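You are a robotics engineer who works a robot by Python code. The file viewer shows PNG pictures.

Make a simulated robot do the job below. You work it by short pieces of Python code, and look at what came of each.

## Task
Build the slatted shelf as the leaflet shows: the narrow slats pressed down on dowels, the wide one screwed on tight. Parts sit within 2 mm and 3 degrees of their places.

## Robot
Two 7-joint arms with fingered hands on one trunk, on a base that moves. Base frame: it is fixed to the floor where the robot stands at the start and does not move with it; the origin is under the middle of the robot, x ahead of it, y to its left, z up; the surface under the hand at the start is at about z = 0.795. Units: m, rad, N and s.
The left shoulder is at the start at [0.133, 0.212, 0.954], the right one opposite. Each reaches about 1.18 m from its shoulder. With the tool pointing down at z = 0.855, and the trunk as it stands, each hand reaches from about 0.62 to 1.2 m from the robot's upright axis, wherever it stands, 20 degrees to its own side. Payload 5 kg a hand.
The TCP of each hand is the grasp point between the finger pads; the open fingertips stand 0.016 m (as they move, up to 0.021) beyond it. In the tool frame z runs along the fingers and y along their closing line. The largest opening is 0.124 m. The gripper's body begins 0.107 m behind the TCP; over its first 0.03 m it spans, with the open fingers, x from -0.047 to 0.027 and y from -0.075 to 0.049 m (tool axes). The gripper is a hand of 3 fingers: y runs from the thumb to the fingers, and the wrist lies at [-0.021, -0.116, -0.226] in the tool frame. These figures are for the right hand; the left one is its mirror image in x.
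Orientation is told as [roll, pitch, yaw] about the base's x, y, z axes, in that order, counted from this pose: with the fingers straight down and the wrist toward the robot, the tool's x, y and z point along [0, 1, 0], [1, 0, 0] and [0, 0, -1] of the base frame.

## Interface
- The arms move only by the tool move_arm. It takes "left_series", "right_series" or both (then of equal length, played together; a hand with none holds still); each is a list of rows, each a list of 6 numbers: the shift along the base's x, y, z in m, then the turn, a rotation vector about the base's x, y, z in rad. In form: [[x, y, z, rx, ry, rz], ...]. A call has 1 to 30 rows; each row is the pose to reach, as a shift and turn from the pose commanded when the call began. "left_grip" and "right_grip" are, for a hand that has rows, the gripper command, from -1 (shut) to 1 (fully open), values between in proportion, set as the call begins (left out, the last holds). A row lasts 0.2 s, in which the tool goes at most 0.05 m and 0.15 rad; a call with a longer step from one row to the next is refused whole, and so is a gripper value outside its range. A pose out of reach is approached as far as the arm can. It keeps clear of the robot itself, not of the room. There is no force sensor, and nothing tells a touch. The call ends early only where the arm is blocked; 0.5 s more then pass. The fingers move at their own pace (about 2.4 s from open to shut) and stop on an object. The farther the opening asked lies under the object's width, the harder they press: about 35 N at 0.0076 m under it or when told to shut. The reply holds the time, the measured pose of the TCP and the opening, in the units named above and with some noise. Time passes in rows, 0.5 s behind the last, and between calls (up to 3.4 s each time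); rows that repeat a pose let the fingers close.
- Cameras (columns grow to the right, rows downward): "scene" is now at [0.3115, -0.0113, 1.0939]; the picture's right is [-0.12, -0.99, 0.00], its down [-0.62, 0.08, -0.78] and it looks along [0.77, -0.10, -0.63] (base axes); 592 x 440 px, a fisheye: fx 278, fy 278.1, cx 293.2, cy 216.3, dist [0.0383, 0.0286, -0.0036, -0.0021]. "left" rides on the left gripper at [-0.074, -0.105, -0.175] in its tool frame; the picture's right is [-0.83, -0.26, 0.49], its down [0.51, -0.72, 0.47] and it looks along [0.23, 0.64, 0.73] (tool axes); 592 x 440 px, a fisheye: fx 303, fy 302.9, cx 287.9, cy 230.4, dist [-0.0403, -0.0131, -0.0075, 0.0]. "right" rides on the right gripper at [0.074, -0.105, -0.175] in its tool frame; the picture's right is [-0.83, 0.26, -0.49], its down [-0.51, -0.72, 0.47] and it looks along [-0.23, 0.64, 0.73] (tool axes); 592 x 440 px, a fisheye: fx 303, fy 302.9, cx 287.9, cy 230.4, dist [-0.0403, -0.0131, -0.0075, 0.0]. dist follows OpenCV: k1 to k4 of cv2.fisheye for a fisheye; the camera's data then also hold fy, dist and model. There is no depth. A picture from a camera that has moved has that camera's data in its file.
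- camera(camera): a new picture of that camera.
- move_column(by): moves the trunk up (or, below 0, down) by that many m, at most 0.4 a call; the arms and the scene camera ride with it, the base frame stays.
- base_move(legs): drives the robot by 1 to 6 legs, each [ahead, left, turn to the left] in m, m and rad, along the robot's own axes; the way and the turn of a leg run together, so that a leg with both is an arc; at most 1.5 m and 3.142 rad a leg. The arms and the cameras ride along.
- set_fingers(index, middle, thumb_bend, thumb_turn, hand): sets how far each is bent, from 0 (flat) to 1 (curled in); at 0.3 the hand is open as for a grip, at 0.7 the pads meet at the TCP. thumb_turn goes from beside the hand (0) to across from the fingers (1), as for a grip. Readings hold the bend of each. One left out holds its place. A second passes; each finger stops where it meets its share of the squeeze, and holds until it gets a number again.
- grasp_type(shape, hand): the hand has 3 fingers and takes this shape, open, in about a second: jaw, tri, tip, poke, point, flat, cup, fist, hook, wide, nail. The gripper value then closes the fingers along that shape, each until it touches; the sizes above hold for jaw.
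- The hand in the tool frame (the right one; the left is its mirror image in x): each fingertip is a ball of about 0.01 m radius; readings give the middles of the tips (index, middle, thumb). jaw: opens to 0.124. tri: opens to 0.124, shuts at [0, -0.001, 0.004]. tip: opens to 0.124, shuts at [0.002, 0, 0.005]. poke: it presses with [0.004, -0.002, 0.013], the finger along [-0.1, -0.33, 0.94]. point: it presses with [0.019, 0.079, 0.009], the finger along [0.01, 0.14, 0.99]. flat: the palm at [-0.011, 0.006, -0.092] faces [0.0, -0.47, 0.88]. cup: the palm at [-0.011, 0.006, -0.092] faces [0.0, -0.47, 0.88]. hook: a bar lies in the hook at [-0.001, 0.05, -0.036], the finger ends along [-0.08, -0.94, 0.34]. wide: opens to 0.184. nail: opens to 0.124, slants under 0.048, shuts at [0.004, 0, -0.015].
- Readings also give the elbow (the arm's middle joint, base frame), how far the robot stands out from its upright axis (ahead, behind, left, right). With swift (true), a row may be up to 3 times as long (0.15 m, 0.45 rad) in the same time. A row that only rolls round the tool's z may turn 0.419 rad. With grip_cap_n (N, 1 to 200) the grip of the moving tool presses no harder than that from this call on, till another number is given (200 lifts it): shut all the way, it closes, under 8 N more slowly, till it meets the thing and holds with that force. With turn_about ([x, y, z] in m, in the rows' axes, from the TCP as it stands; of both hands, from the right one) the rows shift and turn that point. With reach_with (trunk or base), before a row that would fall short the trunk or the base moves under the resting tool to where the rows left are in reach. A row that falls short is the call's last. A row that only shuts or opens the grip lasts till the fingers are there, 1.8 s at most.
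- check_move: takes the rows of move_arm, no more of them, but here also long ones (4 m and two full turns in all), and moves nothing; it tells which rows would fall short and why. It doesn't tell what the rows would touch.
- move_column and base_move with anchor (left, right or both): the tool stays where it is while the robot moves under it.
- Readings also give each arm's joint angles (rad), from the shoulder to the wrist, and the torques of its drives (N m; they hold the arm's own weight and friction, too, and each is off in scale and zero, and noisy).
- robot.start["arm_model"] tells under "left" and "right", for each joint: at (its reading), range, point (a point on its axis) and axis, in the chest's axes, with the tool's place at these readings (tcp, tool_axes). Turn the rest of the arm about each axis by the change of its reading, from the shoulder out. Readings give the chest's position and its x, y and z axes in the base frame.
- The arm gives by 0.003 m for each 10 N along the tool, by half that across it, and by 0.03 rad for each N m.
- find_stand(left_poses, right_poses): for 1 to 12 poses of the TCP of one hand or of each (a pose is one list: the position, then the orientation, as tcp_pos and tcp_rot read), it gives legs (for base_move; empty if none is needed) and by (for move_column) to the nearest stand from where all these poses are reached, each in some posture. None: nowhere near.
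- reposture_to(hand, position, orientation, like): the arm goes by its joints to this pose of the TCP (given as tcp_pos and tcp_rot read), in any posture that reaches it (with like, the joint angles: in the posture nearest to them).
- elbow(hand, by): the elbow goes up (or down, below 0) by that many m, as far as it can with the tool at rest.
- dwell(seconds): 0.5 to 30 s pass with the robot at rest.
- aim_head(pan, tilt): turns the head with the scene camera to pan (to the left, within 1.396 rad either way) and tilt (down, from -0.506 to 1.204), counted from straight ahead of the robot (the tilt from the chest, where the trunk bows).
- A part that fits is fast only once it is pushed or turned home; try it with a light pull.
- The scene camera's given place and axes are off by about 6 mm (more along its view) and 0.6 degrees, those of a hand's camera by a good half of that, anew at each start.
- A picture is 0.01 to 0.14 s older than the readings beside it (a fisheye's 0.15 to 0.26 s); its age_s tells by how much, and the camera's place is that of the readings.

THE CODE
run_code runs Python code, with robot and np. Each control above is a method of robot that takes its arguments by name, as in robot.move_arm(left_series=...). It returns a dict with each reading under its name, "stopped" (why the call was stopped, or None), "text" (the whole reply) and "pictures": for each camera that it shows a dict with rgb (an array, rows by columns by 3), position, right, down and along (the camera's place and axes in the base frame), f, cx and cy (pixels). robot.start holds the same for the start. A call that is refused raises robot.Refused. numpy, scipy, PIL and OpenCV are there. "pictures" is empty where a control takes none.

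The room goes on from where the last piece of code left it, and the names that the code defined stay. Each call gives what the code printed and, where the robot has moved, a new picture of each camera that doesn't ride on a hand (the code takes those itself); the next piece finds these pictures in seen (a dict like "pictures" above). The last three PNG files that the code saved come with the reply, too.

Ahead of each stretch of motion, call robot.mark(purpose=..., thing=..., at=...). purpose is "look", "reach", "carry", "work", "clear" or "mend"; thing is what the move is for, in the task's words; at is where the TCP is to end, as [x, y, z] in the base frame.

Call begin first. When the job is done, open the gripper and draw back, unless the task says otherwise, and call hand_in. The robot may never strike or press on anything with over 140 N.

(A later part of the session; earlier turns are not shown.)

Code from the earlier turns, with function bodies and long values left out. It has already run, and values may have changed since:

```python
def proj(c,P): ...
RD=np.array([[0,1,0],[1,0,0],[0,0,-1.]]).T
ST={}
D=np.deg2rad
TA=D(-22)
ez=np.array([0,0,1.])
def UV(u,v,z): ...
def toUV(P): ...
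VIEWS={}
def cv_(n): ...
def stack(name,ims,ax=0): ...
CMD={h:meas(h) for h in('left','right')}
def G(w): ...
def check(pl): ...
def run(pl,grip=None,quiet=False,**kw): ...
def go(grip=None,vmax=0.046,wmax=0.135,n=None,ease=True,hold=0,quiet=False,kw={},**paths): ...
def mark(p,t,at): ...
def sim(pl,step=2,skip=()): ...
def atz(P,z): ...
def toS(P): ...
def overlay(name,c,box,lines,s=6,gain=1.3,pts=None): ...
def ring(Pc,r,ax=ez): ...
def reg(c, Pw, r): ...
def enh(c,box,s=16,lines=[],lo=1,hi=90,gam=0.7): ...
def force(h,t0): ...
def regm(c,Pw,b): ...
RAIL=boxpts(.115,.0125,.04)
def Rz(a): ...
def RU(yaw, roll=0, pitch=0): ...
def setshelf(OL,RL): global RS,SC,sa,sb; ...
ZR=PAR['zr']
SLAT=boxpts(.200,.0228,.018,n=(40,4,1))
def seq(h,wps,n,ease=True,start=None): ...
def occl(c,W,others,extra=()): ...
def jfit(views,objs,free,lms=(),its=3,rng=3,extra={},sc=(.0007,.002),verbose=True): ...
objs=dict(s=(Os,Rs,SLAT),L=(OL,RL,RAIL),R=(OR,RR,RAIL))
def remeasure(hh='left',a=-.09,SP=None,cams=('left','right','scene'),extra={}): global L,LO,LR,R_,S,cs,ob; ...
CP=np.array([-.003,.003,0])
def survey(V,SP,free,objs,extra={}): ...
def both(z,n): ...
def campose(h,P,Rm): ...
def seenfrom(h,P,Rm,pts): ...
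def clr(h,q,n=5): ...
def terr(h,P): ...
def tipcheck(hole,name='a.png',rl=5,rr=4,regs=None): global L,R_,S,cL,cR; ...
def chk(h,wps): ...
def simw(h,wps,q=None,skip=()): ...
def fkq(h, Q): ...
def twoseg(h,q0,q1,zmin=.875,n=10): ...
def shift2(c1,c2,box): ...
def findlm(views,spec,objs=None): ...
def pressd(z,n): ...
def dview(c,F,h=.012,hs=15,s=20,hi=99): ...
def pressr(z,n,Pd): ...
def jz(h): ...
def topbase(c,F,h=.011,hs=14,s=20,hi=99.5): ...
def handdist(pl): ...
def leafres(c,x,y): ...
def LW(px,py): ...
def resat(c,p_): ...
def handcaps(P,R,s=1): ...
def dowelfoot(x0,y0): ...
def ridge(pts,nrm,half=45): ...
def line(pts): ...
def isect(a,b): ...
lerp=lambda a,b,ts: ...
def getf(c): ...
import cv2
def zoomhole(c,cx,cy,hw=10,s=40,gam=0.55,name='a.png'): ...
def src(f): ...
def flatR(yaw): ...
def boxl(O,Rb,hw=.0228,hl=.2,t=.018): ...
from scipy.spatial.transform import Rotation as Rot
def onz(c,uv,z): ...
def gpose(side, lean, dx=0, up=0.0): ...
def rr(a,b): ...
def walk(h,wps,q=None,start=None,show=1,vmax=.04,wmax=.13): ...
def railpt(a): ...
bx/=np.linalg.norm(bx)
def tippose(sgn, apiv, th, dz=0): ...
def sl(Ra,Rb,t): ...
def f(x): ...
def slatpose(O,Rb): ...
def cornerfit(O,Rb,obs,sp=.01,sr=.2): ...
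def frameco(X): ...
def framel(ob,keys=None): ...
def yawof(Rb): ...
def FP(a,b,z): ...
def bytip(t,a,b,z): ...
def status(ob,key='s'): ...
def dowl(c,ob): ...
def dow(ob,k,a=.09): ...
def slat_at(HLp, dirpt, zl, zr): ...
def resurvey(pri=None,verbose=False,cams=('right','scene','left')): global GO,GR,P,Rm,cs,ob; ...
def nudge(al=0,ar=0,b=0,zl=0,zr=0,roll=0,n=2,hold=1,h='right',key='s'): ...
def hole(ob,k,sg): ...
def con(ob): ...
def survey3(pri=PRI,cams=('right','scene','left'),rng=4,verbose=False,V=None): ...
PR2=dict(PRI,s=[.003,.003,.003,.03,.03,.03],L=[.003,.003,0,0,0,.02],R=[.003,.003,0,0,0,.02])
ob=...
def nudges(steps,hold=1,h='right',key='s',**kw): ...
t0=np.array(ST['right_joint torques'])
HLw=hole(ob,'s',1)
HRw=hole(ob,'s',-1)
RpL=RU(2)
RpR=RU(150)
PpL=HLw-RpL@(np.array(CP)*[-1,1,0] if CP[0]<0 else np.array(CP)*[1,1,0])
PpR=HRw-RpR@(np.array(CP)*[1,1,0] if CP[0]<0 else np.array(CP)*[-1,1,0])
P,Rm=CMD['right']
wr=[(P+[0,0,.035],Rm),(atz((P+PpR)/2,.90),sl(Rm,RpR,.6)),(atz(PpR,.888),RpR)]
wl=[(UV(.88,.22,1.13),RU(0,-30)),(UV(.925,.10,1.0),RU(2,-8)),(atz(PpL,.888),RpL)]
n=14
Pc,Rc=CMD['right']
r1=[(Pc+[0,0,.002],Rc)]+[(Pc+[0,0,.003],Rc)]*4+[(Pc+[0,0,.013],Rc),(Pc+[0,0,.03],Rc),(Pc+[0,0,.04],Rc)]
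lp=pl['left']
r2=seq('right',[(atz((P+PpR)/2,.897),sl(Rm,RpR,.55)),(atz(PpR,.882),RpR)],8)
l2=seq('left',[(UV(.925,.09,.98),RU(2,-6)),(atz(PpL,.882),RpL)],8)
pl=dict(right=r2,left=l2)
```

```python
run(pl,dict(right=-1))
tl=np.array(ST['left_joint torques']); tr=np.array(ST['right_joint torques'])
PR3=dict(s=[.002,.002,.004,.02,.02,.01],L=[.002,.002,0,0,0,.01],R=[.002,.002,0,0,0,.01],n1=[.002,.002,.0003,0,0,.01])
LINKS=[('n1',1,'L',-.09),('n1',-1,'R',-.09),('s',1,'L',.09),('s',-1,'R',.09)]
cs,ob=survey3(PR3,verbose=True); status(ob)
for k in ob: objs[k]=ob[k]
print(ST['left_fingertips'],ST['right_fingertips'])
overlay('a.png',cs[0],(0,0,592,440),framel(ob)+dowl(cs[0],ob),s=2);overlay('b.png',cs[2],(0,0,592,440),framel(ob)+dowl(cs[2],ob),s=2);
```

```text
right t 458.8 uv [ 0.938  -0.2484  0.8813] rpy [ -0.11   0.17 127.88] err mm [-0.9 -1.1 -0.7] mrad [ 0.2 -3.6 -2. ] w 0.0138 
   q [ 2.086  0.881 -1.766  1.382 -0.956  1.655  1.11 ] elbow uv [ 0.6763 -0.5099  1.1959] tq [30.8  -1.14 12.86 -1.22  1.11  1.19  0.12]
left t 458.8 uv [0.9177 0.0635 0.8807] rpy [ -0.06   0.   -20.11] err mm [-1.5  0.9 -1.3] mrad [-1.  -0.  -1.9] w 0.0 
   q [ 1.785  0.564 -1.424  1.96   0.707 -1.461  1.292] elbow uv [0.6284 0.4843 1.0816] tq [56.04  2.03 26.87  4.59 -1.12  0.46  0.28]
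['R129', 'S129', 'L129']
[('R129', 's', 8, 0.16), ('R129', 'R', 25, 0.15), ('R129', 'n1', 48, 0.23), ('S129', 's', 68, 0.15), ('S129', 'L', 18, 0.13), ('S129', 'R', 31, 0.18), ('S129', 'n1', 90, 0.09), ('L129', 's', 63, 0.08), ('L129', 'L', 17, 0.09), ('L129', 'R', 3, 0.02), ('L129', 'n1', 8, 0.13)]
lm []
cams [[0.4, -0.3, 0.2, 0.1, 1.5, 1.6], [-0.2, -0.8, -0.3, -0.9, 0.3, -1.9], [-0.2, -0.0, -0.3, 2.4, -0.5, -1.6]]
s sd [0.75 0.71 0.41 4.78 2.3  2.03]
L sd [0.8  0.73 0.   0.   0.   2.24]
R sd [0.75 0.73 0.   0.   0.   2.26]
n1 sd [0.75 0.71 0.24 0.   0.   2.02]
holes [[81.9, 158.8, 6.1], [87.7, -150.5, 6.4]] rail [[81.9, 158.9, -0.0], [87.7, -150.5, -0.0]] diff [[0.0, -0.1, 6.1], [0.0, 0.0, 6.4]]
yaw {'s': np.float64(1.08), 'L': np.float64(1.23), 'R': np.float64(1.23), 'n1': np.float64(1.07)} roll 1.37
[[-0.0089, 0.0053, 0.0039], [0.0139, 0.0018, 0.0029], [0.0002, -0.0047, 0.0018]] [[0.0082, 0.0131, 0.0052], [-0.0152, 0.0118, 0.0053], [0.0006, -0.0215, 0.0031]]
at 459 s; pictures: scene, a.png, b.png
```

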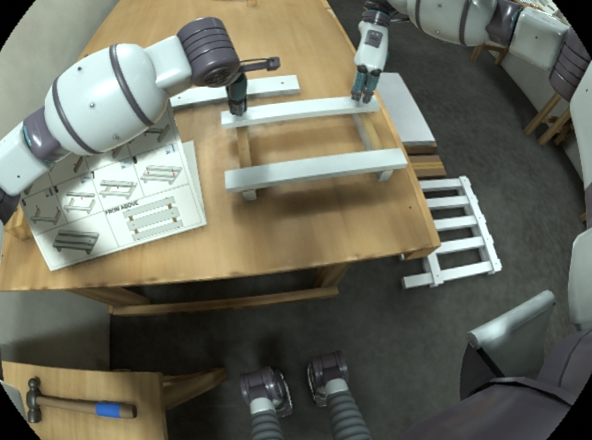

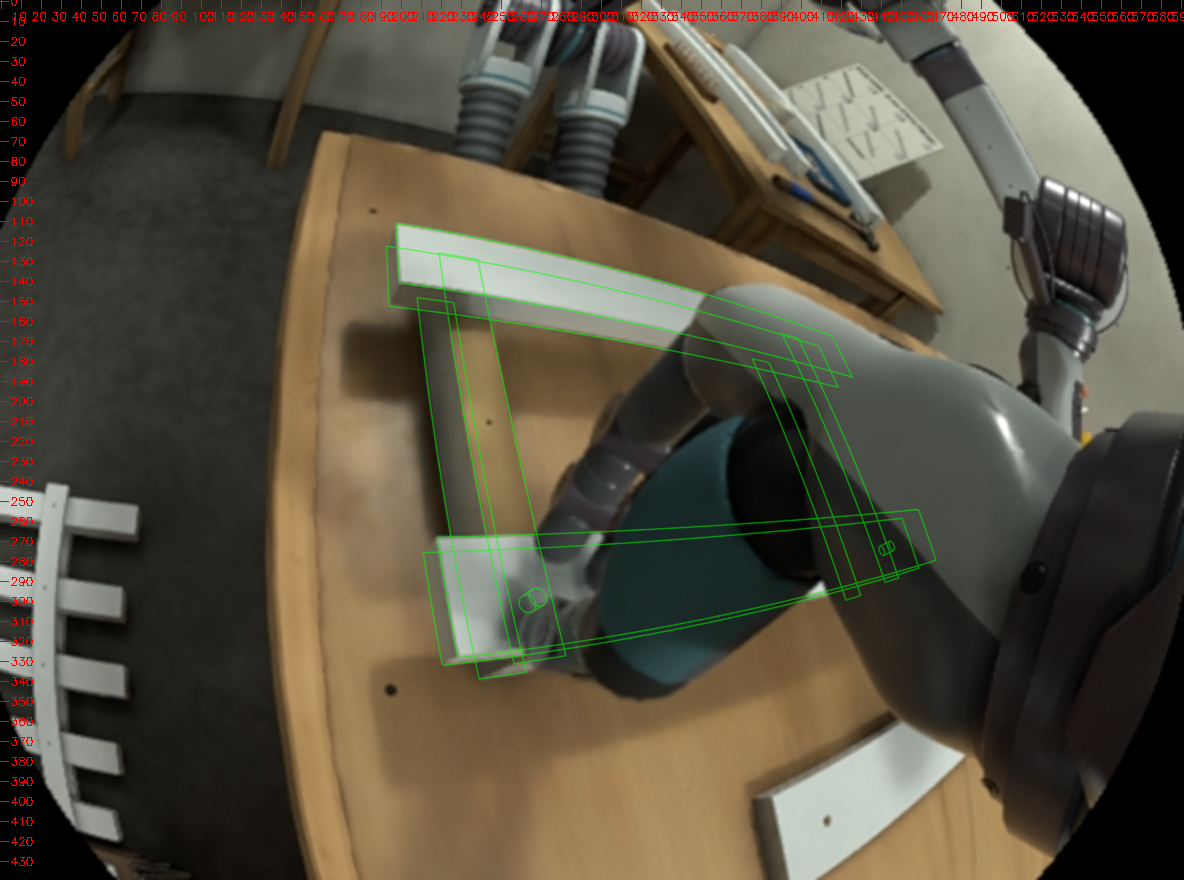

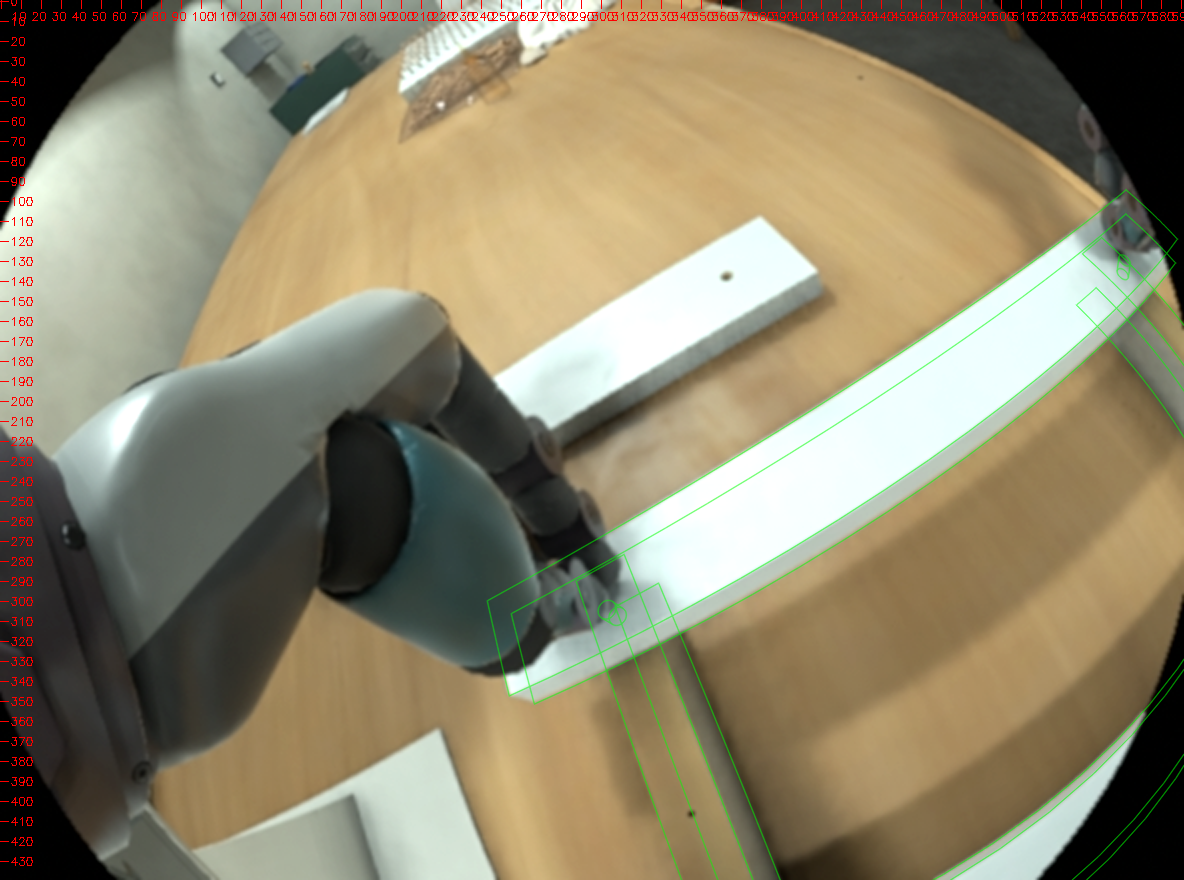

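```python
mark('work','second narrow slat',atz(PpR,.866))
def pstep(z,n):
    global cs,ob
    r=go(left=[(atz(PpL,z),RpL)],right=[(atz(PpR,z),RpR)],n=n,ease=False,quiet=True,hold=1)
    for h,t in(('left',tl),('right',tr)):
        tp=np.array(ST[h+'_fingertips']); zz=ST[h+'_tcp_pos'][2]; print(h,z,'z %.4f lag %.1f'%(zz,(zz-z)*1e3),'ball %.4f'%(zz-tp[:,2].mean()),force(h,t))
    print(r['stopped'])
    cs,ob=survey3(PR3); status(ob)
    for k in ob: objs[k]=ob[k]
pstep(.866,3)
pstep(.8615,1)
```

```text
left 0.866 z 0.8709 lag 4.9 ball 0.8683 [-0.5  0.3 15.2]
right 0.866 z 0.8712 lag 5.2 ball 0.8685 [-1.5  1.3  9.4]
None
['R130', 'S130', 'L130']
holes [[82.0, 159.0, 2.9], [87.8, -150.3, 2.1]] rail [[82.0, 159.0, -0.0], [87.7, -150.4, -0.0]] diff [[0.0, 0.0, 2.9], [0.1, 0.1, 2.1]]
yaw {'s': np.float64(1.07), 'L': np.float64(1.28), 'R': np.float64(1.27), 'n1': np.float64(1.06)} roll 1.04
left 0.8615 z 0.8699 lag 8.4 ball 0.8673 [-0.7  5.  21.1]
right 0.8615 z 0.8691 lag 7.6 ball 0.8667 [-4.7 -3.8 14.8]
None
['R131', 'S131', 'L131']
holes [[82.1, 158.6, 2.4], [87.6, -150.8, 1.7]] rail [[82.1, 158.6, -0.0], [87.5, -150.8, -0.0]] diff [[0.0, 0.0, 2.4], [0.1, 0.0, 1.7]]
yaw {'s': np.float64(1.02), 'L': np.float64(1.27), 'R': np.float64(1.27), 'n1': np.float64(1.01)} roll 0.81
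at 461 s; pictures: scene
```

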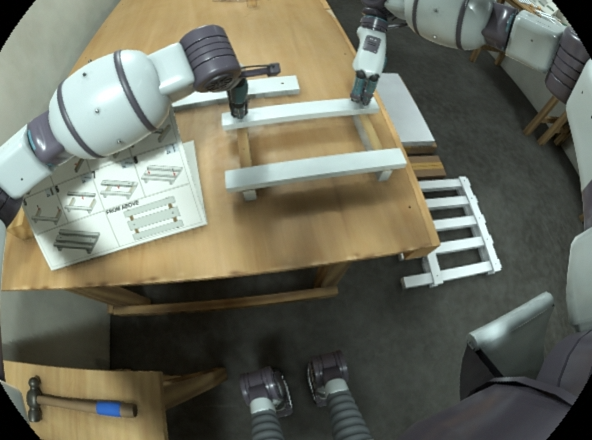

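```python
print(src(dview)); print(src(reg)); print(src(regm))
NL=SC+1e-3*(-88.5*sa+153.3*sb); NR=SC+1e-3*(-87.8*sa-156.2*sb); NL=atz(NL,ZR); NR=atz(NR,ZR)
for n,v in VIEWS.items():
    try: i=int(n[1:])
    except: continue
    if 34<=i<=70 and n[0] in 'RL':
        c=cv_(n); s=n
        for nm,X in(('NL',NL),('NR',NR)):
            p=proj(c,X); d=c['position']-X
            if 10<p[0]<582 and 10<p[1]<430 and not occl(c,X[None],[])[0] and np.linalg.norm(d)<.45: s+='  %s px %s d %.2f el %.0f'%(nm,np.round(p),np.linalg.norm(d),np.degrees(np.arcsin(d[2]/np.linalg.norm(d))))
        if len(s)>5: print(s)
```

```text
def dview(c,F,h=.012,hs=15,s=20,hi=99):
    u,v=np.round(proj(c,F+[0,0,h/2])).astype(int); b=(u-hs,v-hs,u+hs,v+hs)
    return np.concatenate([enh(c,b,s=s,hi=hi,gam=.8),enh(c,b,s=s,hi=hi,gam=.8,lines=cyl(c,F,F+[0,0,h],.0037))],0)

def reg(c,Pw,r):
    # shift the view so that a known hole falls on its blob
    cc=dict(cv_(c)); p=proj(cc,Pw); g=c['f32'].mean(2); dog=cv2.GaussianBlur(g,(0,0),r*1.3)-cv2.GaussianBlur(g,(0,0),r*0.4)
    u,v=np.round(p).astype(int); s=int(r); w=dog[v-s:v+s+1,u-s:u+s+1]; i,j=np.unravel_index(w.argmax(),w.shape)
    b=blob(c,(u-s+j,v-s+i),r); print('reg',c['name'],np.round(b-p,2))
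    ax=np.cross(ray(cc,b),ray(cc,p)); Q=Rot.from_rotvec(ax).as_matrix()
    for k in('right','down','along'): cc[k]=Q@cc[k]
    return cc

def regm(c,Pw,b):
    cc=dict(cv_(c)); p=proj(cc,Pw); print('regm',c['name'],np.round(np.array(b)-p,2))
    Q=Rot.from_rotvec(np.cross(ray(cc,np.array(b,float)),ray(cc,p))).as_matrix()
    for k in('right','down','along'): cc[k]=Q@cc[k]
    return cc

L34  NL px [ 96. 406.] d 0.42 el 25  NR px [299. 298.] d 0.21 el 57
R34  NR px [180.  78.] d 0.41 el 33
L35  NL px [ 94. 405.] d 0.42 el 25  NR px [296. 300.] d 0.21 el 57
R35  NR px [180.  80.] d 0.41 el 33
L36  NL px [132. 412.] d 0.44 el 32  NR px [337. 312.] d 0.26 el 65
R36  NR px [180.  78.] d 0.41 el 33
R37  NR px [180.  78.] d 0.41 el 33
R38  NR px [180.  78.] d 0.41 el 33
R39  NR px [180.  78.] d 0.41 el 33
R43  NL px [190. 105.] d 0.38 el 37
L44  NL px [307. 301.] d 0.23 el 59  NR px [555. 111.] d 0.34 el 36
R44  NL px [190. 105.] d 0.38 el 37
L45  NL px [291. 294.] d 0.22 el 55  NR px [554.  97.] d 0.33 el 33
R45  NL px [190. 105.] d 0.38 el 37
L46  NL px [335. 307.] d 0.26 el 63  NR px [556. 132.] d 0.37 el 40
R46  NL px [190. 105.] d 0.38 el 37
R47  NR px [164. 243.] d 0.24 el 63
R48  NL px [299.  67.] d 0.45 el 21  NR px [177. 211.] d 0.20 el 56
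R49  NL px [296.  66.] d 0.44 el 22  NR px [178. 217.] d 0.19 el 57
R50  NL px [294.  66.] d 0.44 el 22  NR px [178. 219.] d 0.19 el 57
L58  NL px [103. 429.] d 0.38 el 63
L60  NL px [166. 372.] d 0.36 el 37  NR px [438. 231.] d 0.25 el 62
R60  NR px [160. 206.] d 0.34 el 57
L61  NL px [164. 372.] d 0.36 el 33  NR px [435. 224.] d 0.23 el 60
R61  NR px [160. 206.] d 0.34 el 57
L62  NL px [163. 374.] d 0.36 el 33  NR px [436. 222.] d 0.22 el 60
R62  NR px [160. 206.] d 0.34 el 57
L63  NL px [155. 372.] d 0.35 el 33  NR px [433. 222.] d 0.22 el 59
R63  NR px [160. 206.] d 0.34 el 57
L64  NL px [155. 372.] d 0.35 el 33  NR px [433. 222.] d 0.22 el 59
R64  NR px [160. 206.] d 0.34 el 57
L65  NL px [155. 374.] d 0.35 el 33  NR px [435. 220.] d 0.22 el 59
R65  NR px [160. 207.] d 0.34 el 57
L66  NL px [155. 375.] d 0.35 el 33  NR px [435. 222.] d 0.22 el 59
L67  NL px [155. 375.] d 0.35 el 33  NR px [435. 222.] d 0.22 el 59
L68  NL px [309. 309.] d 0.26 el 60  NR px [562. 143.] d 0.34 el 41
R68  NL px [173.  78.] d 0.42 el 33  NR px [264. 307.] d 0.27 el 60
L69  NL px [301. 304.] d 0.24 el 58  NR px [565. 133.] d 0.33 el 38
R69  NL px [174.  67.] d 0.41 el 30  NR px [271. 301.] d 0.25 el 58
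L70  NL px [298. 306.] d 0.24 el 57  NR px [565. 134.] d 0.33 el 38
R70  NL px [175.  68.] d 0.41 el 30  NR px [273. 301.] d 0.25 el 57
at 461 s; pictures: none, as the robot has not moved
```

```python
def dv2(c,F,hs=14,s=12):
    u,v=np.round(proj(c,F+[0,0,.006])).astype(int); b=(u-hs,v-hs,u+hs,v+hs)
    return np.concatenate([enh(c,b,s=s,hi=99,gam=.8),enh(c,b,s=s,hi=99,gam=.8,lines=[ring(F,.004),ring(F+.01*ez,.0028)]),enh(c,b,s=s,hi=99,gam=.8,lines=[ring(F,.004),ring(F+.0125*ez,.0028)])],0)
ims=[]
for n in('R48','R49','R50'):
    v=VIEWS[n]; ob0={'R':(atz(NR+.09*sa,ZR),np.stack([sa,sb,ez],1),RAIL)}
    c1,o1=jfit([v],ob0,dict(R=[.004,.004,0,0,0,.04]),[],rng=5,its=5,sc=(.0003,.0005),verbose=True)
    ims.append(dv2(c1[0],dow(o1,'R',-.09)))
v=VIEWS['R120']; c1,o1=jfit([v],{'R':objs['R']},dict(R=[.004,.004,0,0,0,.04]),[],rng=5,its=5,sc=(.0003,.0005),verbose=True)
ims.append(dv2(c1[0],dow(o1,'R',.09)))
stack('a.png',ims,ax=1)
```

```text
[('R48', 'R', 32, 0.05)]
lm []
cams [[0.0, -0.1, -0.1, 0.0, 0.0, -0.0]]
R sd [0.43 0.36 0.   0.   0.   1.59]
[('R49', 'R', 32, 0.04)]
lm []
cams [[-0.0, 0.0, 0.0, -0.0, -0.0, 0.0]]
R sd [0.42 0.35 0.   0.   0.   1.6 ]
[('R50', 'R', 34, 0.07)]
lm []
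cams [[0.0, -0.0, -0.1, -0.0, 0.0, -0.0]]
R sd [0.39 0.35 0.   0.   0.   1.63]
[('R120', 'R', 26, 0.05)]
lm []
cams [[0.0, 0.0, -0.0, -0.0, 0.0, 0.0]]
R sd [4.   0.38 0.   0.   0.   2.04]
at 461 s; pictures: a.png
```

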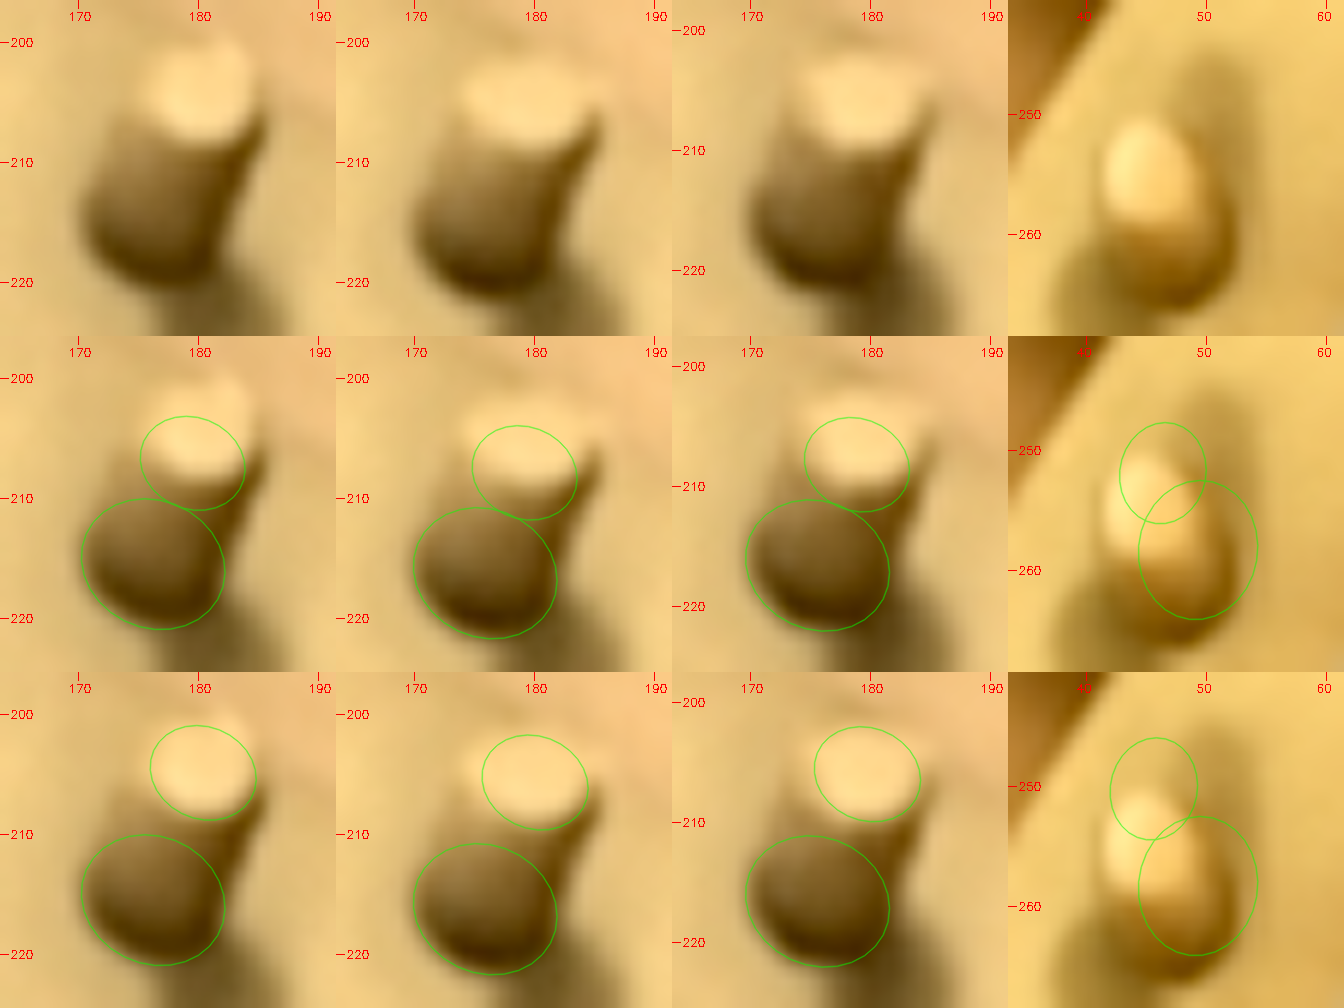

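```python
pstep(.857,1)
pstep(.852,1)
```

```text
left 0.857 z 0.8687 lag 11.7 ball 0.8661 [ 1.5  5.4 29.2]
right 0.857 z 0.8673 lag 10.3 ball 0.8649 [-6.9 -4.  21.1]
None
['R132', 'S132', 'L132']
holes [[81.9, 158.5, 0.1], [87.2, -150.8, -0.1]] rail [[81.9, 158.5, -0.0], [87.2, -150.9, -0.0]] diff [[0.0, 0.0, 0.1], [0.0, 0.1, -0.1]]
yaw {'s': np.float64(1.0), 'L': np.float64(1.2), 'R': np.float64(1.19), 'n1': np.float64(0.99)} roll 1.31
left 0.852 z 0.8682 lag 16.2 ball 0.8656 [ 2.7  5.9 38.6]
right 0.852 z 0.8672 lag 15.2 ball 0.8648 [-6.  -6.9 30.1]
None
['R133', 'S133', 'L133']
holes [[81.4, 158.7, -0.4], [86.9, -150.7, 0.1]] rail [[81.4, 158.7, -0.0], [86.9, -150.7, -0.0]] diff [[0.0, 0.0, -0.4], [0.0, 0.0, 0.1]]
yaw {'s': np.float64(1.01), 'L': np.float64(1.27), 'R': np.float64(1.26), 'n1': np.float64(1.01)} roll 1.26
at 462 s; pictures: scene
```

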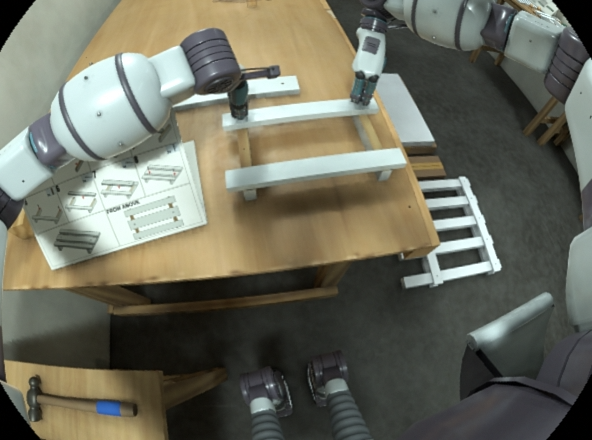

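```python
LK=list(LINKS)
base={'L':(atz(NL+.09*sa,ZR),np.stack([sa,sb,ez],1),RAIL),'R':(atz(NR+.09*sa,ZR),np.stack([sa,sb,ez],1),RAIL)}
for i,g in [(62,.018),(63,.011),(64,.010),(65,.009),(68,.008),(69,.003),(70,0),(71,0),(73,0)]:
    V=[VIEWS[k+str(i)] for k in 'SLR' if k+str(i) in VIEWS]
    o=dict(base); o['n1']=(atz((NL+NR)/2,ZR+.018+g),np.stack([sb,-sa,ez],1),SLAT)
    c1,o1=jfit(V,o,dict(L=[.002,.002,0,0,0,.01],R=[.002,.002,0,0,0,.01],n1=[.002,.002,.005,.02,.03,.01]),[],rng=4,its=4,sc=(.001,.003),verbose=False)
    st=V[0]['st']
    print(i,'gap',np.round([(hole(o1,'n1',s_)[2]-ZR)*1e3 for s_ in(1,-1)],1),'off',[np.round((toS(hole(o1,'n1',s_))-toS(dow(o1,k,-.09)))[:2],1).tolist() for s_,k in((1,'L'),(-1,'R'))],'Lz',st['left_tcp_pos'][2],'Rz',st['right_tcp_pos'][2],'w',st['left_width'],'Ltq',np.round(st['left_joint torques'][:4],1))
for i in(129,130,131,132,133): st=VIEWS['S%d'%i]['st']; print(i,'Lz',st['left_tcp_pos'][2],'Ltq',np.round(st['left_joint torques'][:4],1))
```

```text
62 gap [19.3 10.1] off [[-0.5, -0.3], [-0.6, 0.1]] Lz 0.8648 Rz 0.9408 w 0.033 Ltq [51.9  4.4 24.1 -2.5]
63 gap [10.4 10. ] off [[-2.1, 0.0], [-0.4, 0.5]] Lz 0.8606 Rz 0.9401 w 0.033 Ltq [50.6  2.8 24.2 -1.3]
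64 gap [10.5 10. ] off [[-2.1, -0.0], [-0.4, 0.5]] Lz 0.8606 Rz 0.9401 w 0.033 Ltq [50.6  2.8 24.2 -1.3]
65 gap [7.2 7.8] off [[-0.2, 0.1], [-0.3, 0.5]] Lz 0.8597 Rz 0.9414 w 0.0335 Ltq [49.6  5.6 21.1 -1.7]
68 gap [5.9 7.9] off [[0.6, -0.4], [-0.4, 0.2]] Lz 0.8873 Rz 0.8882 w 0.0211 Ltq [48.6 -2.2 20.6 -0.7]
69 gap [-1.7 -0.6] off [[0.9, -0.1], [0.4, 0.2]] Lz 0.8656 Rz 0.8682 w 0.0002 Ltq [32.9 -6.   8.   1.4]
70 gap [-2.1 -2.3] off [[1.2, 0.4], [1.1, 0.2]] Lz 0.8678 Rz 0.8674 w 0.0002 Ltq [23.1 -4.9 -0.4  0.7]
71 gap [-0.8 -0.4] off [[0.3, -0.1], [-0.3, 0.3]] Lz 0.8508 Rz 0.8696 w 0.06 Ltq [50.6  2.1 22.2 -0.3]
73 gap [-1.2 -0.4] off [[0.5, -0.4], [-0.1, 0.3]] Lz 0.849 Rz 0.8692 w 0.0605 Ltq [51.2  3.  22.2 -0.6]
129 Lz 0.8807 Ltq [56.   2.  26.9  4.6]
130 Lz 0.8709 Ltq [45.4  3.1 18.5  3.6]
131 Lz 0.8699 Ltq [41.7 -0.6 15.5  4. ]
132 Lz 0.8687 Ltq [35.3 -1.2 10.9  3.9]
133 Lz 0.8682 Ltq [28.6  0.1  4.8  3.8]
at 462 s; pictures: none, as the robot has not moved
```

```python
FLp=UV(.929,.061,ZR); FRp=UV(.94,-.249,ZR)
ims=[]
for n in ['R89','R90','R91','R92','R93','R94','R95','R96','R97']:
    if n not in VIEWS: continue
    c=cv_(n); st=c['st']; u,v=np.round(proj(c,FLp+[0,0,.015])).astype(int)
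    im=enh(c,(u-28,v-32,u+28,v+24),s=6,hi=99,gam=.7).copy(); cv2.putText(im,'%s %.4f'%(n,st['left_tcp_pos'][2]),(5,325),cv2.FONT_HERSHEY_SIMPLEX,.7,(255,0,0),2); ims.append(im)
    print(n,np.round(toUV(np.array(st['left_tcp_pos'])),4),st['left_fingertips'],np.round(st['left_joint torques'][:4],1))
while len(ims)%4: ims.append(ims[0]*0)
stack('a.png',[np.hstack(ims[i:i+4]) for i in range(0,len(ims),4)])
```

```text
R89 [0.9319 0.0674 0.8385] [[-0.0064, 0.0084, -0.0146], [0.0113, -0.0028, -0.0703], [-0.0013, -0.0141, -0.0178]] [48.1 -1.2 18.1  0.5]
R90 [0.9319 0.0656 0.8373] [[-0.0064, 0.0084, -0.0146], [0.0113, -0.0028, -0.0703], [-0.0013, -0.0141, -0.0178]] [49.9 -2.5 21.1  1.7]
R91 [0.9312 0.0653 0.8436] [[-0.0064, 0.0094, -0.0145], [0.0113, -0.0028, -0.0703], [-0.003, -0.0141, -0.0166]] [60.2 -1.5 27.7 -0.7]
R92 [0.9319 0.0669 0.8644] [[-0.0044, 0.0186, -0.0146], [0.0116, -0.0041, -0.0574], [-0.003, -0.0186, -0.0174]] [58.8 -1.8 26.5 -0.7]
R93 [0.932  0.0654 0.8509] [[-0.0072, 0.006, -0.0166], [0.0123, -0.0033, -0.0706], [-0.0009, -0.0075, -0.0174]] [43.1 -1.  13.7 -0. ]
R94 [0.9305 0.0655 0.8397] [[-0.0068, 0.0046, -0.0166], [0.0123, -0.0033, -0.0706], [-0.0011, -0.0083, -0.0177]] [25.4 -2.4 -0.1 -1.5]
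R95 [0.9318 0.0661 0.8363] [[-0.0068, 0.0046, -0.0166], [0.0123, -0.0033, -0.0706], [-0.0007, -0.0069, -0.0185]] [20.7 -3.7 -3.  -1.3]
R96 [0.9314 0.0666 0.8348] [[-0.0072, 0.0057, -0.0173], [0.0123, -0.0033, -0.0706], [-0.0007, -0.0069, -0.0185]] [14.3 -4.4 -9.   0.3]
R97 [0.9309 0.0664 0.9009] [[-0.0099, 0.0058, -0.0149], [0.0123, -0.0024, -0.0688], [-0.0019, -0.0073, -0.0171]] [57.  -1.5 25.4 -2.2]
at 462 s; pictures: a.png
```

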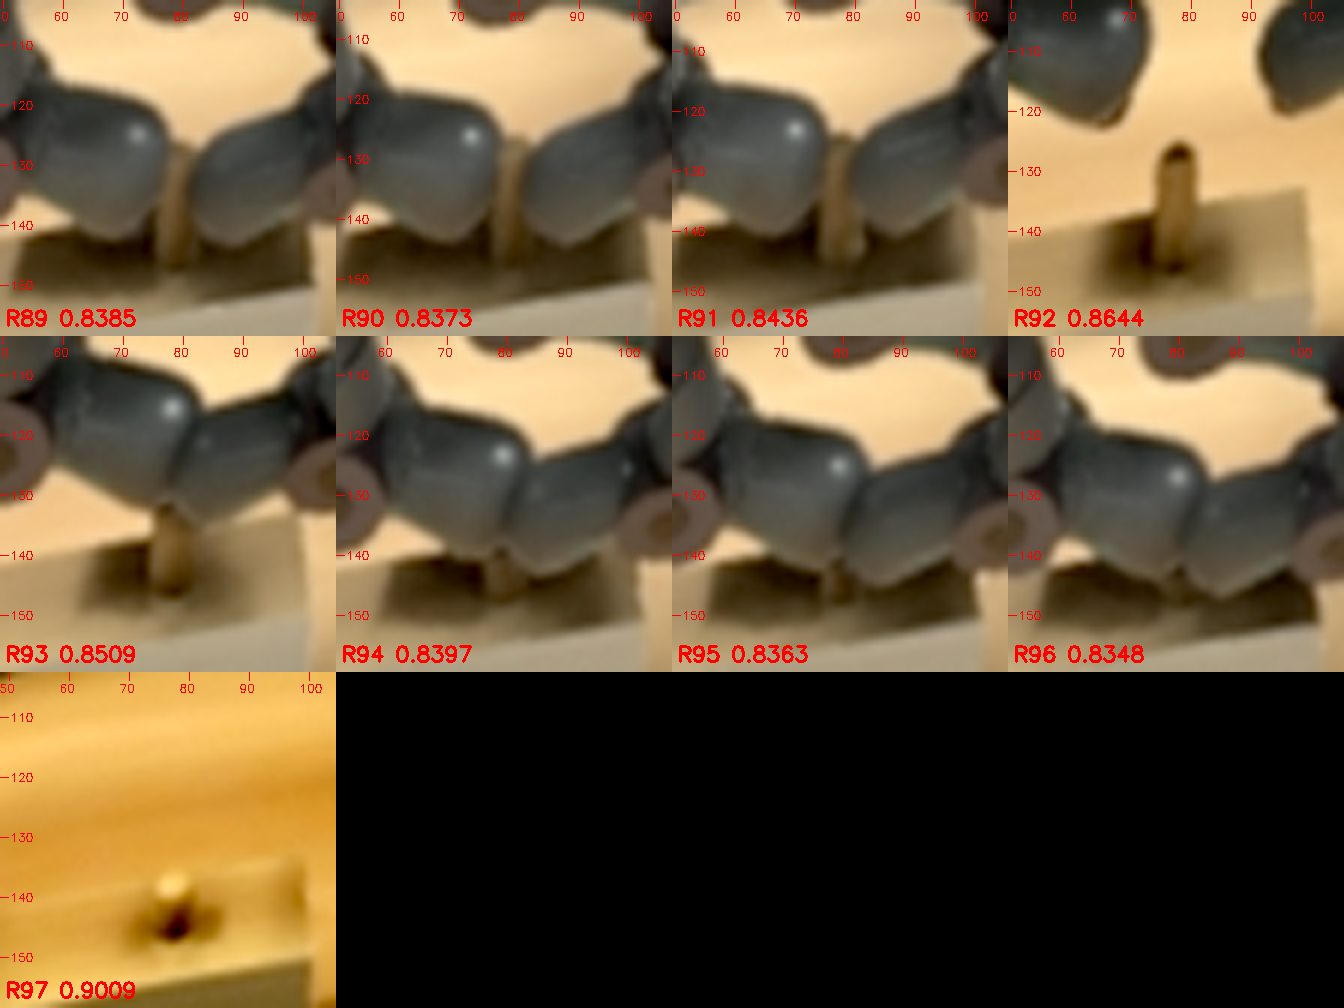

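```python
LINKS=LK
def fr_axes(ob):
    a=(ob['L'][1][:,0]+ob['R'][1][:,0]); a/=np.linalg.norm(a); return a,np.cross(ez,a)
YF=np.degrees(np.arctan2(*toUV(ob['n1'][1][:,0])[[1,0]]))-90; print('frame yaw in uv',YF)
NRw=hole(ob,'n1',-1); NLw=hole(ob,'n1',1); print(toUV(NRw),toUV(NLw))
RgL=RU(YF); PgL=atz(NRw-.005*bx,.851)
def holdpose(k,a=-.010,lean=15,yaw=90):
    Rh=Rot.from_rotvec(bx*D(lean)).as_matrix()@RU(YF+yaw); C=atz(dow(ob,k,a),ZR+.009)
    return C-Rh@np.array([-.002,0.0,.003]),Rh
PhR,RhR=holdpose('R'); print(toUV(RhR[:,2]),toUV(PhR))
Pl,Rl=CMD['left']; Pr,Rr=CMD['right']
wl=[(atz(Pl,.875),Rl),(UV(.86,-.03,.91),RgL),(UV(.765,-.22,.895),RgL),(atz(PgL,.878),RgL),(PgL,RgL)]
wr=[(atz(Pr,.878),Rr),(atz((Pr+PhR)/2,.882),sl(Rr,RhR,.6)),(PhR+[0,0,.014],RhR),(PhR+[0,0,.002],RhR)]
pl=dict(left=seq('left',wl,15),right=seq('right',wr,11)); pl['right']+=[pl['right'][-1]]*4
check(pl); sim(pl); ql,qr=handdist(pl)
for nm,t in dict(tip=[.018,.005,.004],k1=[.03,.05,-.05],k2=[.031,.04,-.1],th=[.025,-.04,-.08],body=[.027,0,-.12],cam=[.074,-.105,-.175]).items(): print(nm,frameco(PhR+RhR@np.array(t)))
for nm,t in dict(tip=[0,.05,.004],k1=[0,.062,-.04],k2=[0,.055,-.1],body=[0,.04,-.125]).items(): print('L',nm,frameco(PgL+RgL@np.array(t)))
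```

```text
frame yaw in uv 2.95406576612001
[ 0.7568 -0.2541  0.8354] [0.7409 0.0549 0.835 ]
[-0.2587 -0.0088 -0.9659] [ 0.8356 -0.2497  0.8473]
every row is in reach
left fingertips at the last pose, as now bent (base frame): [[0.606, -0.534, 0.847], [0.611, -0.511, 0.848], [0.6, -0.521, 0.849]]
right fingertips at the last pose, as now bent (base frame): [[0.673, -0.538, 0.848], [0.695, -0.548, 0.843], [0.68, -0.55, 0.847]]
left ['90 fore/le', '105 upper/le', '92 upper/le', '82 upper/le', '76 elb/le', '77 upper/le', '75 upper/le', '73 upper/le'] 
  q [ 1.7214 -0.0829 -1.5741  1.8319  0.5814 -1.8181  1.7033] elbow [0.6957 0.1939 1.0363]
right ['386 fing/le', '377 fing/le', '370 fing/le', '365 fing/le', '364 fing/le', '364 fing/le', '364 fing/le', '364 fing/le'] 
  q [ 2.0606  1.1622 -1.8453  1.7132 -0.892   1.1546  2.0238] elbow [ 0.5699 -0.6003  1.1908]
['190 cam/fing', '184 cam/fing', '171 cam/fing', '156 fing/fing', '125 fing/fing', '96 fing/fing', '67 fing/fing', '40 fing/fing', '14 fing/fing', '-8 fing/fing', '-19 fing/fing', '-13 fing/fing', '3 fing/fing', '1 fing/fing', '-0 fing/fing']
tip [ -32.7 -148.2   13.2]
k1 [ -31.1 -103.5   68.7]
k2 [ -19.  -113.5  117.2]
th [ -17.  -193.4   96. ]
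body [  -9.3 -153.4  135.3]
cam [ -38.6 -259.2  200.1]
L tip [ -43.1 -158.8   12.1]
L k1 [ -31.1 -158.5   56.1]
L k2 [ -38.1 -158.7  116.1]
L body [ -53.1 -158.9  141.1]
at 462 s; pictures: scene
```

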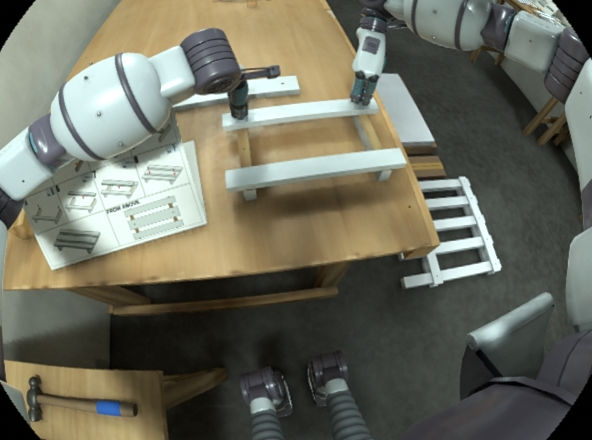

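```python
PhR,RhR=holdpose('R',a=.006)
mark('work','second narrow slat',atz(PpR,.866))
r=go(left=[(atz(PpL,.846),RpL)],right=[(atz(PpR,.846),RpR)],n=1,ease=False,quiet=True)
print(ST['left_tcp_pos'][2],ST['right_tcp_pos'][2],force('left',tl),force('right',tr))
Pl,Rl=CMD['left']; Pr,Rr=CMD['right']
wl=[(atz(Pl,.875),Rl),(UV(.83,-.02,.91),RgL),(UV(.755,-.18,.90),RgL),(atz(PgL,.882),RgL),(PgL,RgL)]
wr=[(atz(Pr,.878),Rr),(atz((Pr+PhR)/2,.882),sl(Rr,RhR,.6)),(PhR+[0,0,.014],RhR),(PhR+[0,0,.001],RhR)]
pl=dict(left=seq('left',wl,16),right=seq('right',wr,12)); pl['right']+=[pl['right'][-1]]*4
check(pl); sim(pl); ql,qr=handdist(pl)
print([np.round(frameco(p[0])).tolist() for p in pl['left']])
```

```text
0.8675 0.8671 [ 2.9  3.7 52.5] [-8.4 -5.4 39.8]
every row is in reach
left fingertips at the last pose, as now bent (base frame): [[0.606, -0.534, 0.847], [0.611, -0.511, 0.848], [0.6, -0.521, 0.849]]
right fingertips at the last pose, as now bent (base frame): [[0.688, -0.544, 0.847], [0.71, -0.553, 0.842], [0.695, -0.556, 0.846]]
left ['85 hand/le', '110 upper/le', '98 upper/le', '84 upper/le', '75 upper/le', '74 elb/le', '79 elb/le', '73 elb/le', '73 elb/le'] 
  q [ 1.7196 -0.0815 -1.5725  1.8327  0.5808 -1.8189  1.7013] elbow [0.6952 0.1939 1.0355]
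right ['387 fing/le', '379 fing/le', '372 fing/le', '367 fing/le', '365 fing/le', '366 fing/le', '366 fing/le', '366 fing/le', '366 fing/le'] 
  q [ 2.0559  1.1322 -1.8407  1.6652 -0.8789  1.1668  2.0083] elbow [ 0.5812 -0.5926  1.1896]
['190 cam/fing', '189 cam/fing', '184 cam/fing', '175 fing/fing', '151 fing/fing', '127 fing/fing', '104 fing/fing', '82 fing/fing', '58 fing/fing', '35 fing/fing', '21 fing/fing', '13 fing/fing', '11 fing/fing', '18 fing/fing', '14 fing/fing', '12 fing/fing']
[[80.0, 156.0, 28.0], [72.0, 150.0, 52.0], [49.0, 132.0, 64.0], [26.0, 113.0, 70.0], [3.0, 92.0, 74.0], [-18.0, 69.0, 75.0], [-37.0, 44.0, 74.0], [-54.0, 18.0, 73.0], [-69.0, -10.0, 71.0], [-81.0, -38.0, 69.0], [-90.0, -68.0, 66.0], [-94.0, -99.0, 63.0], [-94.0, -130.0, 59.0], [-93.0, -159.0, 49.0], [-93.0, -160.0, 27.0], [-93.0, -160.0, 16.0]]
at 463 s; pictures: scene
```

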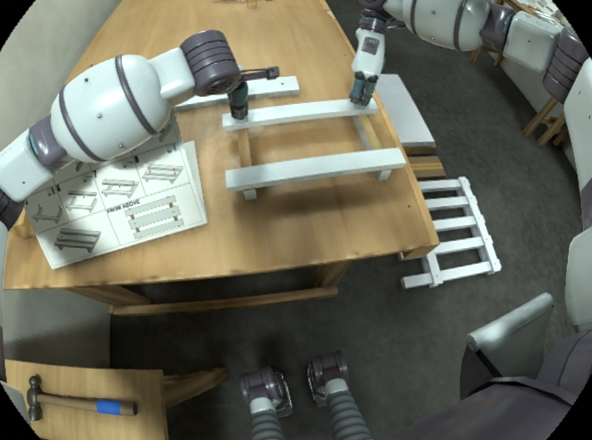

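```python
print([np.round(frameco(p[0])).tolist() for p in pl['right'][:12]])
mark('mend','first narrow slat',PgL)
pl['left']=pl['left'][:-2]+[(atz(PgL,.868),RgL),(atz(PgL,.857),RgL),(PgL,RgL)]; pl['right'].append(pl['right'][-1])
run(pl,dict(left=G(.057)))
tl=np.array(ST['left_joint torques']); tr=np.array(ST['right_joint torques'])
PR4=dict(s=[.002,.002,.002,.01,.01,.01],L=[.002,.002,0,0,0,.01],R=[.002,.002,0,0,0,.01],n1=[.002,.002,.002,.01,.01,.01])
cs,ob=survey3(PR4,verbose=True); status(ob); print(frameco(hole(ob,'n1',1)),frameco(hole(ob,'n1',-1)))
for k in ob: objs[k]=ob[k]
print(ST['left_fingertips'],ST['right_fingertips'])
overlay('a.png',cs[0],(0,0,592,440),framel(ob),s=2);overlay('b.png',cs[2],(0,0,592,440),framel(ob),s=2);
```

```text
[[89.0, -154.0, 32.0], [88.0, -154.0, 44.0], [83.0, -154.0, 45.0], [76.0, -154.0, 46.0], [66.0, -154.0, 47.0], [55.0, -154.0, 47.0], [45.0, -153.0, 47.0], [32.0, -153.0, 46.0], [17.0, -153.0, 42.0], [5.0, -153.0, 34.0], [2.0, -153.0, 26.0], [2.0, -153.0, 13.0]]
left t 466.6 uv [ 0.7567 -0.2614  0.8504] rpy [  0.    -0.11 -19.14] err mm [-0.3 -2.2 -0.6] mrad [ 0.1 -2.  -1.6] w 0.0547 
   q [ 1.803 -0.087 -1.634  1.841  0.653 -1.777  1.78 ] elbow uv [0.7138 0.1901 1.068 ] tq [47.46 -7.43 24.34  5.11 -1.05 -0.2   0.34]
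right t 466.6 uv [ 0.8551 -0.2484  0.8516] rpy [14.61  0.   70.7 ] err mm [3.5 0.5 3.3] mrad [-4.2 -7.  -3.8] w 0.0001 
   q [ 2.063  1.141 -1.833  1.682 -0.892  1.164  2.023] elbow uv [ 0.5849 -0.5971  1.1913] tq [21.16 -1.11 11.45  1.15  1.19  0.27  0.04]
['R134', 'S134', 'L134']
[('R134', 's', 31, 0.09), ('R134', 'L', 26, 0.06), ('R134', 'R', 7, 0.33), ('R134', 'n1', 24, 0.19), ('S134', 'L', 10, 0.79), ('S134', 'R', 5, 0.11), ('S134', 'n1', 50, 0.09), ('L134', 's', 2, 0.13), ('L134', 'L', 7, 0.16), ('L134', 'R', 2, 0.93), ('L134', 'n1', 44, 0.09)]
lm []
cams [[0.5, -0.8, -0.2, -0.2, 0.1, -0.5], [-0.0, -0.0, -0.4, 0.2, 0.2, -0.1], [-0.2, -0.5, -1.6, -0.6, -0.8, 0.4]]
s sd [0.77 0.74 0.46 8.05 2.25 1.86]
L sd [0.84 0.72 0.   0.   0.   2.68]
R sd [0.74 0.71 0.   0.   0.   2.67]
n1 sd [0.72 0.73 0.43 5.94 2.12 1.81]
holes [[81.7, 158.4, 0.1], [87.2, -150.9, 0.3]] rail [[81.8, 158.4, -0.0], [87.2, -150.9, -0.0]] diff [[-0.1, 0.0, 0.1], [0.0, 0.0, 0.3]]
yaw {'s': np.float64(1.01), 'L': np.float64(1.16), 'R': np.float64(1.17), 'n1': np.float64(1.0)} roll 1.03
[-98.2 154.8   0.2] [ -92.8 -154.6    0.1]
[[-0.008, 0.0377, 0.0052], [0.016, 0.038, 0.0052], [-0.0001, -0.0404, 0.0042]] [[0.0097, 0.0031, 0.0039], [-0.014, 0.0004, 0.0019], [0.0004, -0.0059, 0.0018]]
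at 467 s; pictures: scene, a.png, b.png
```

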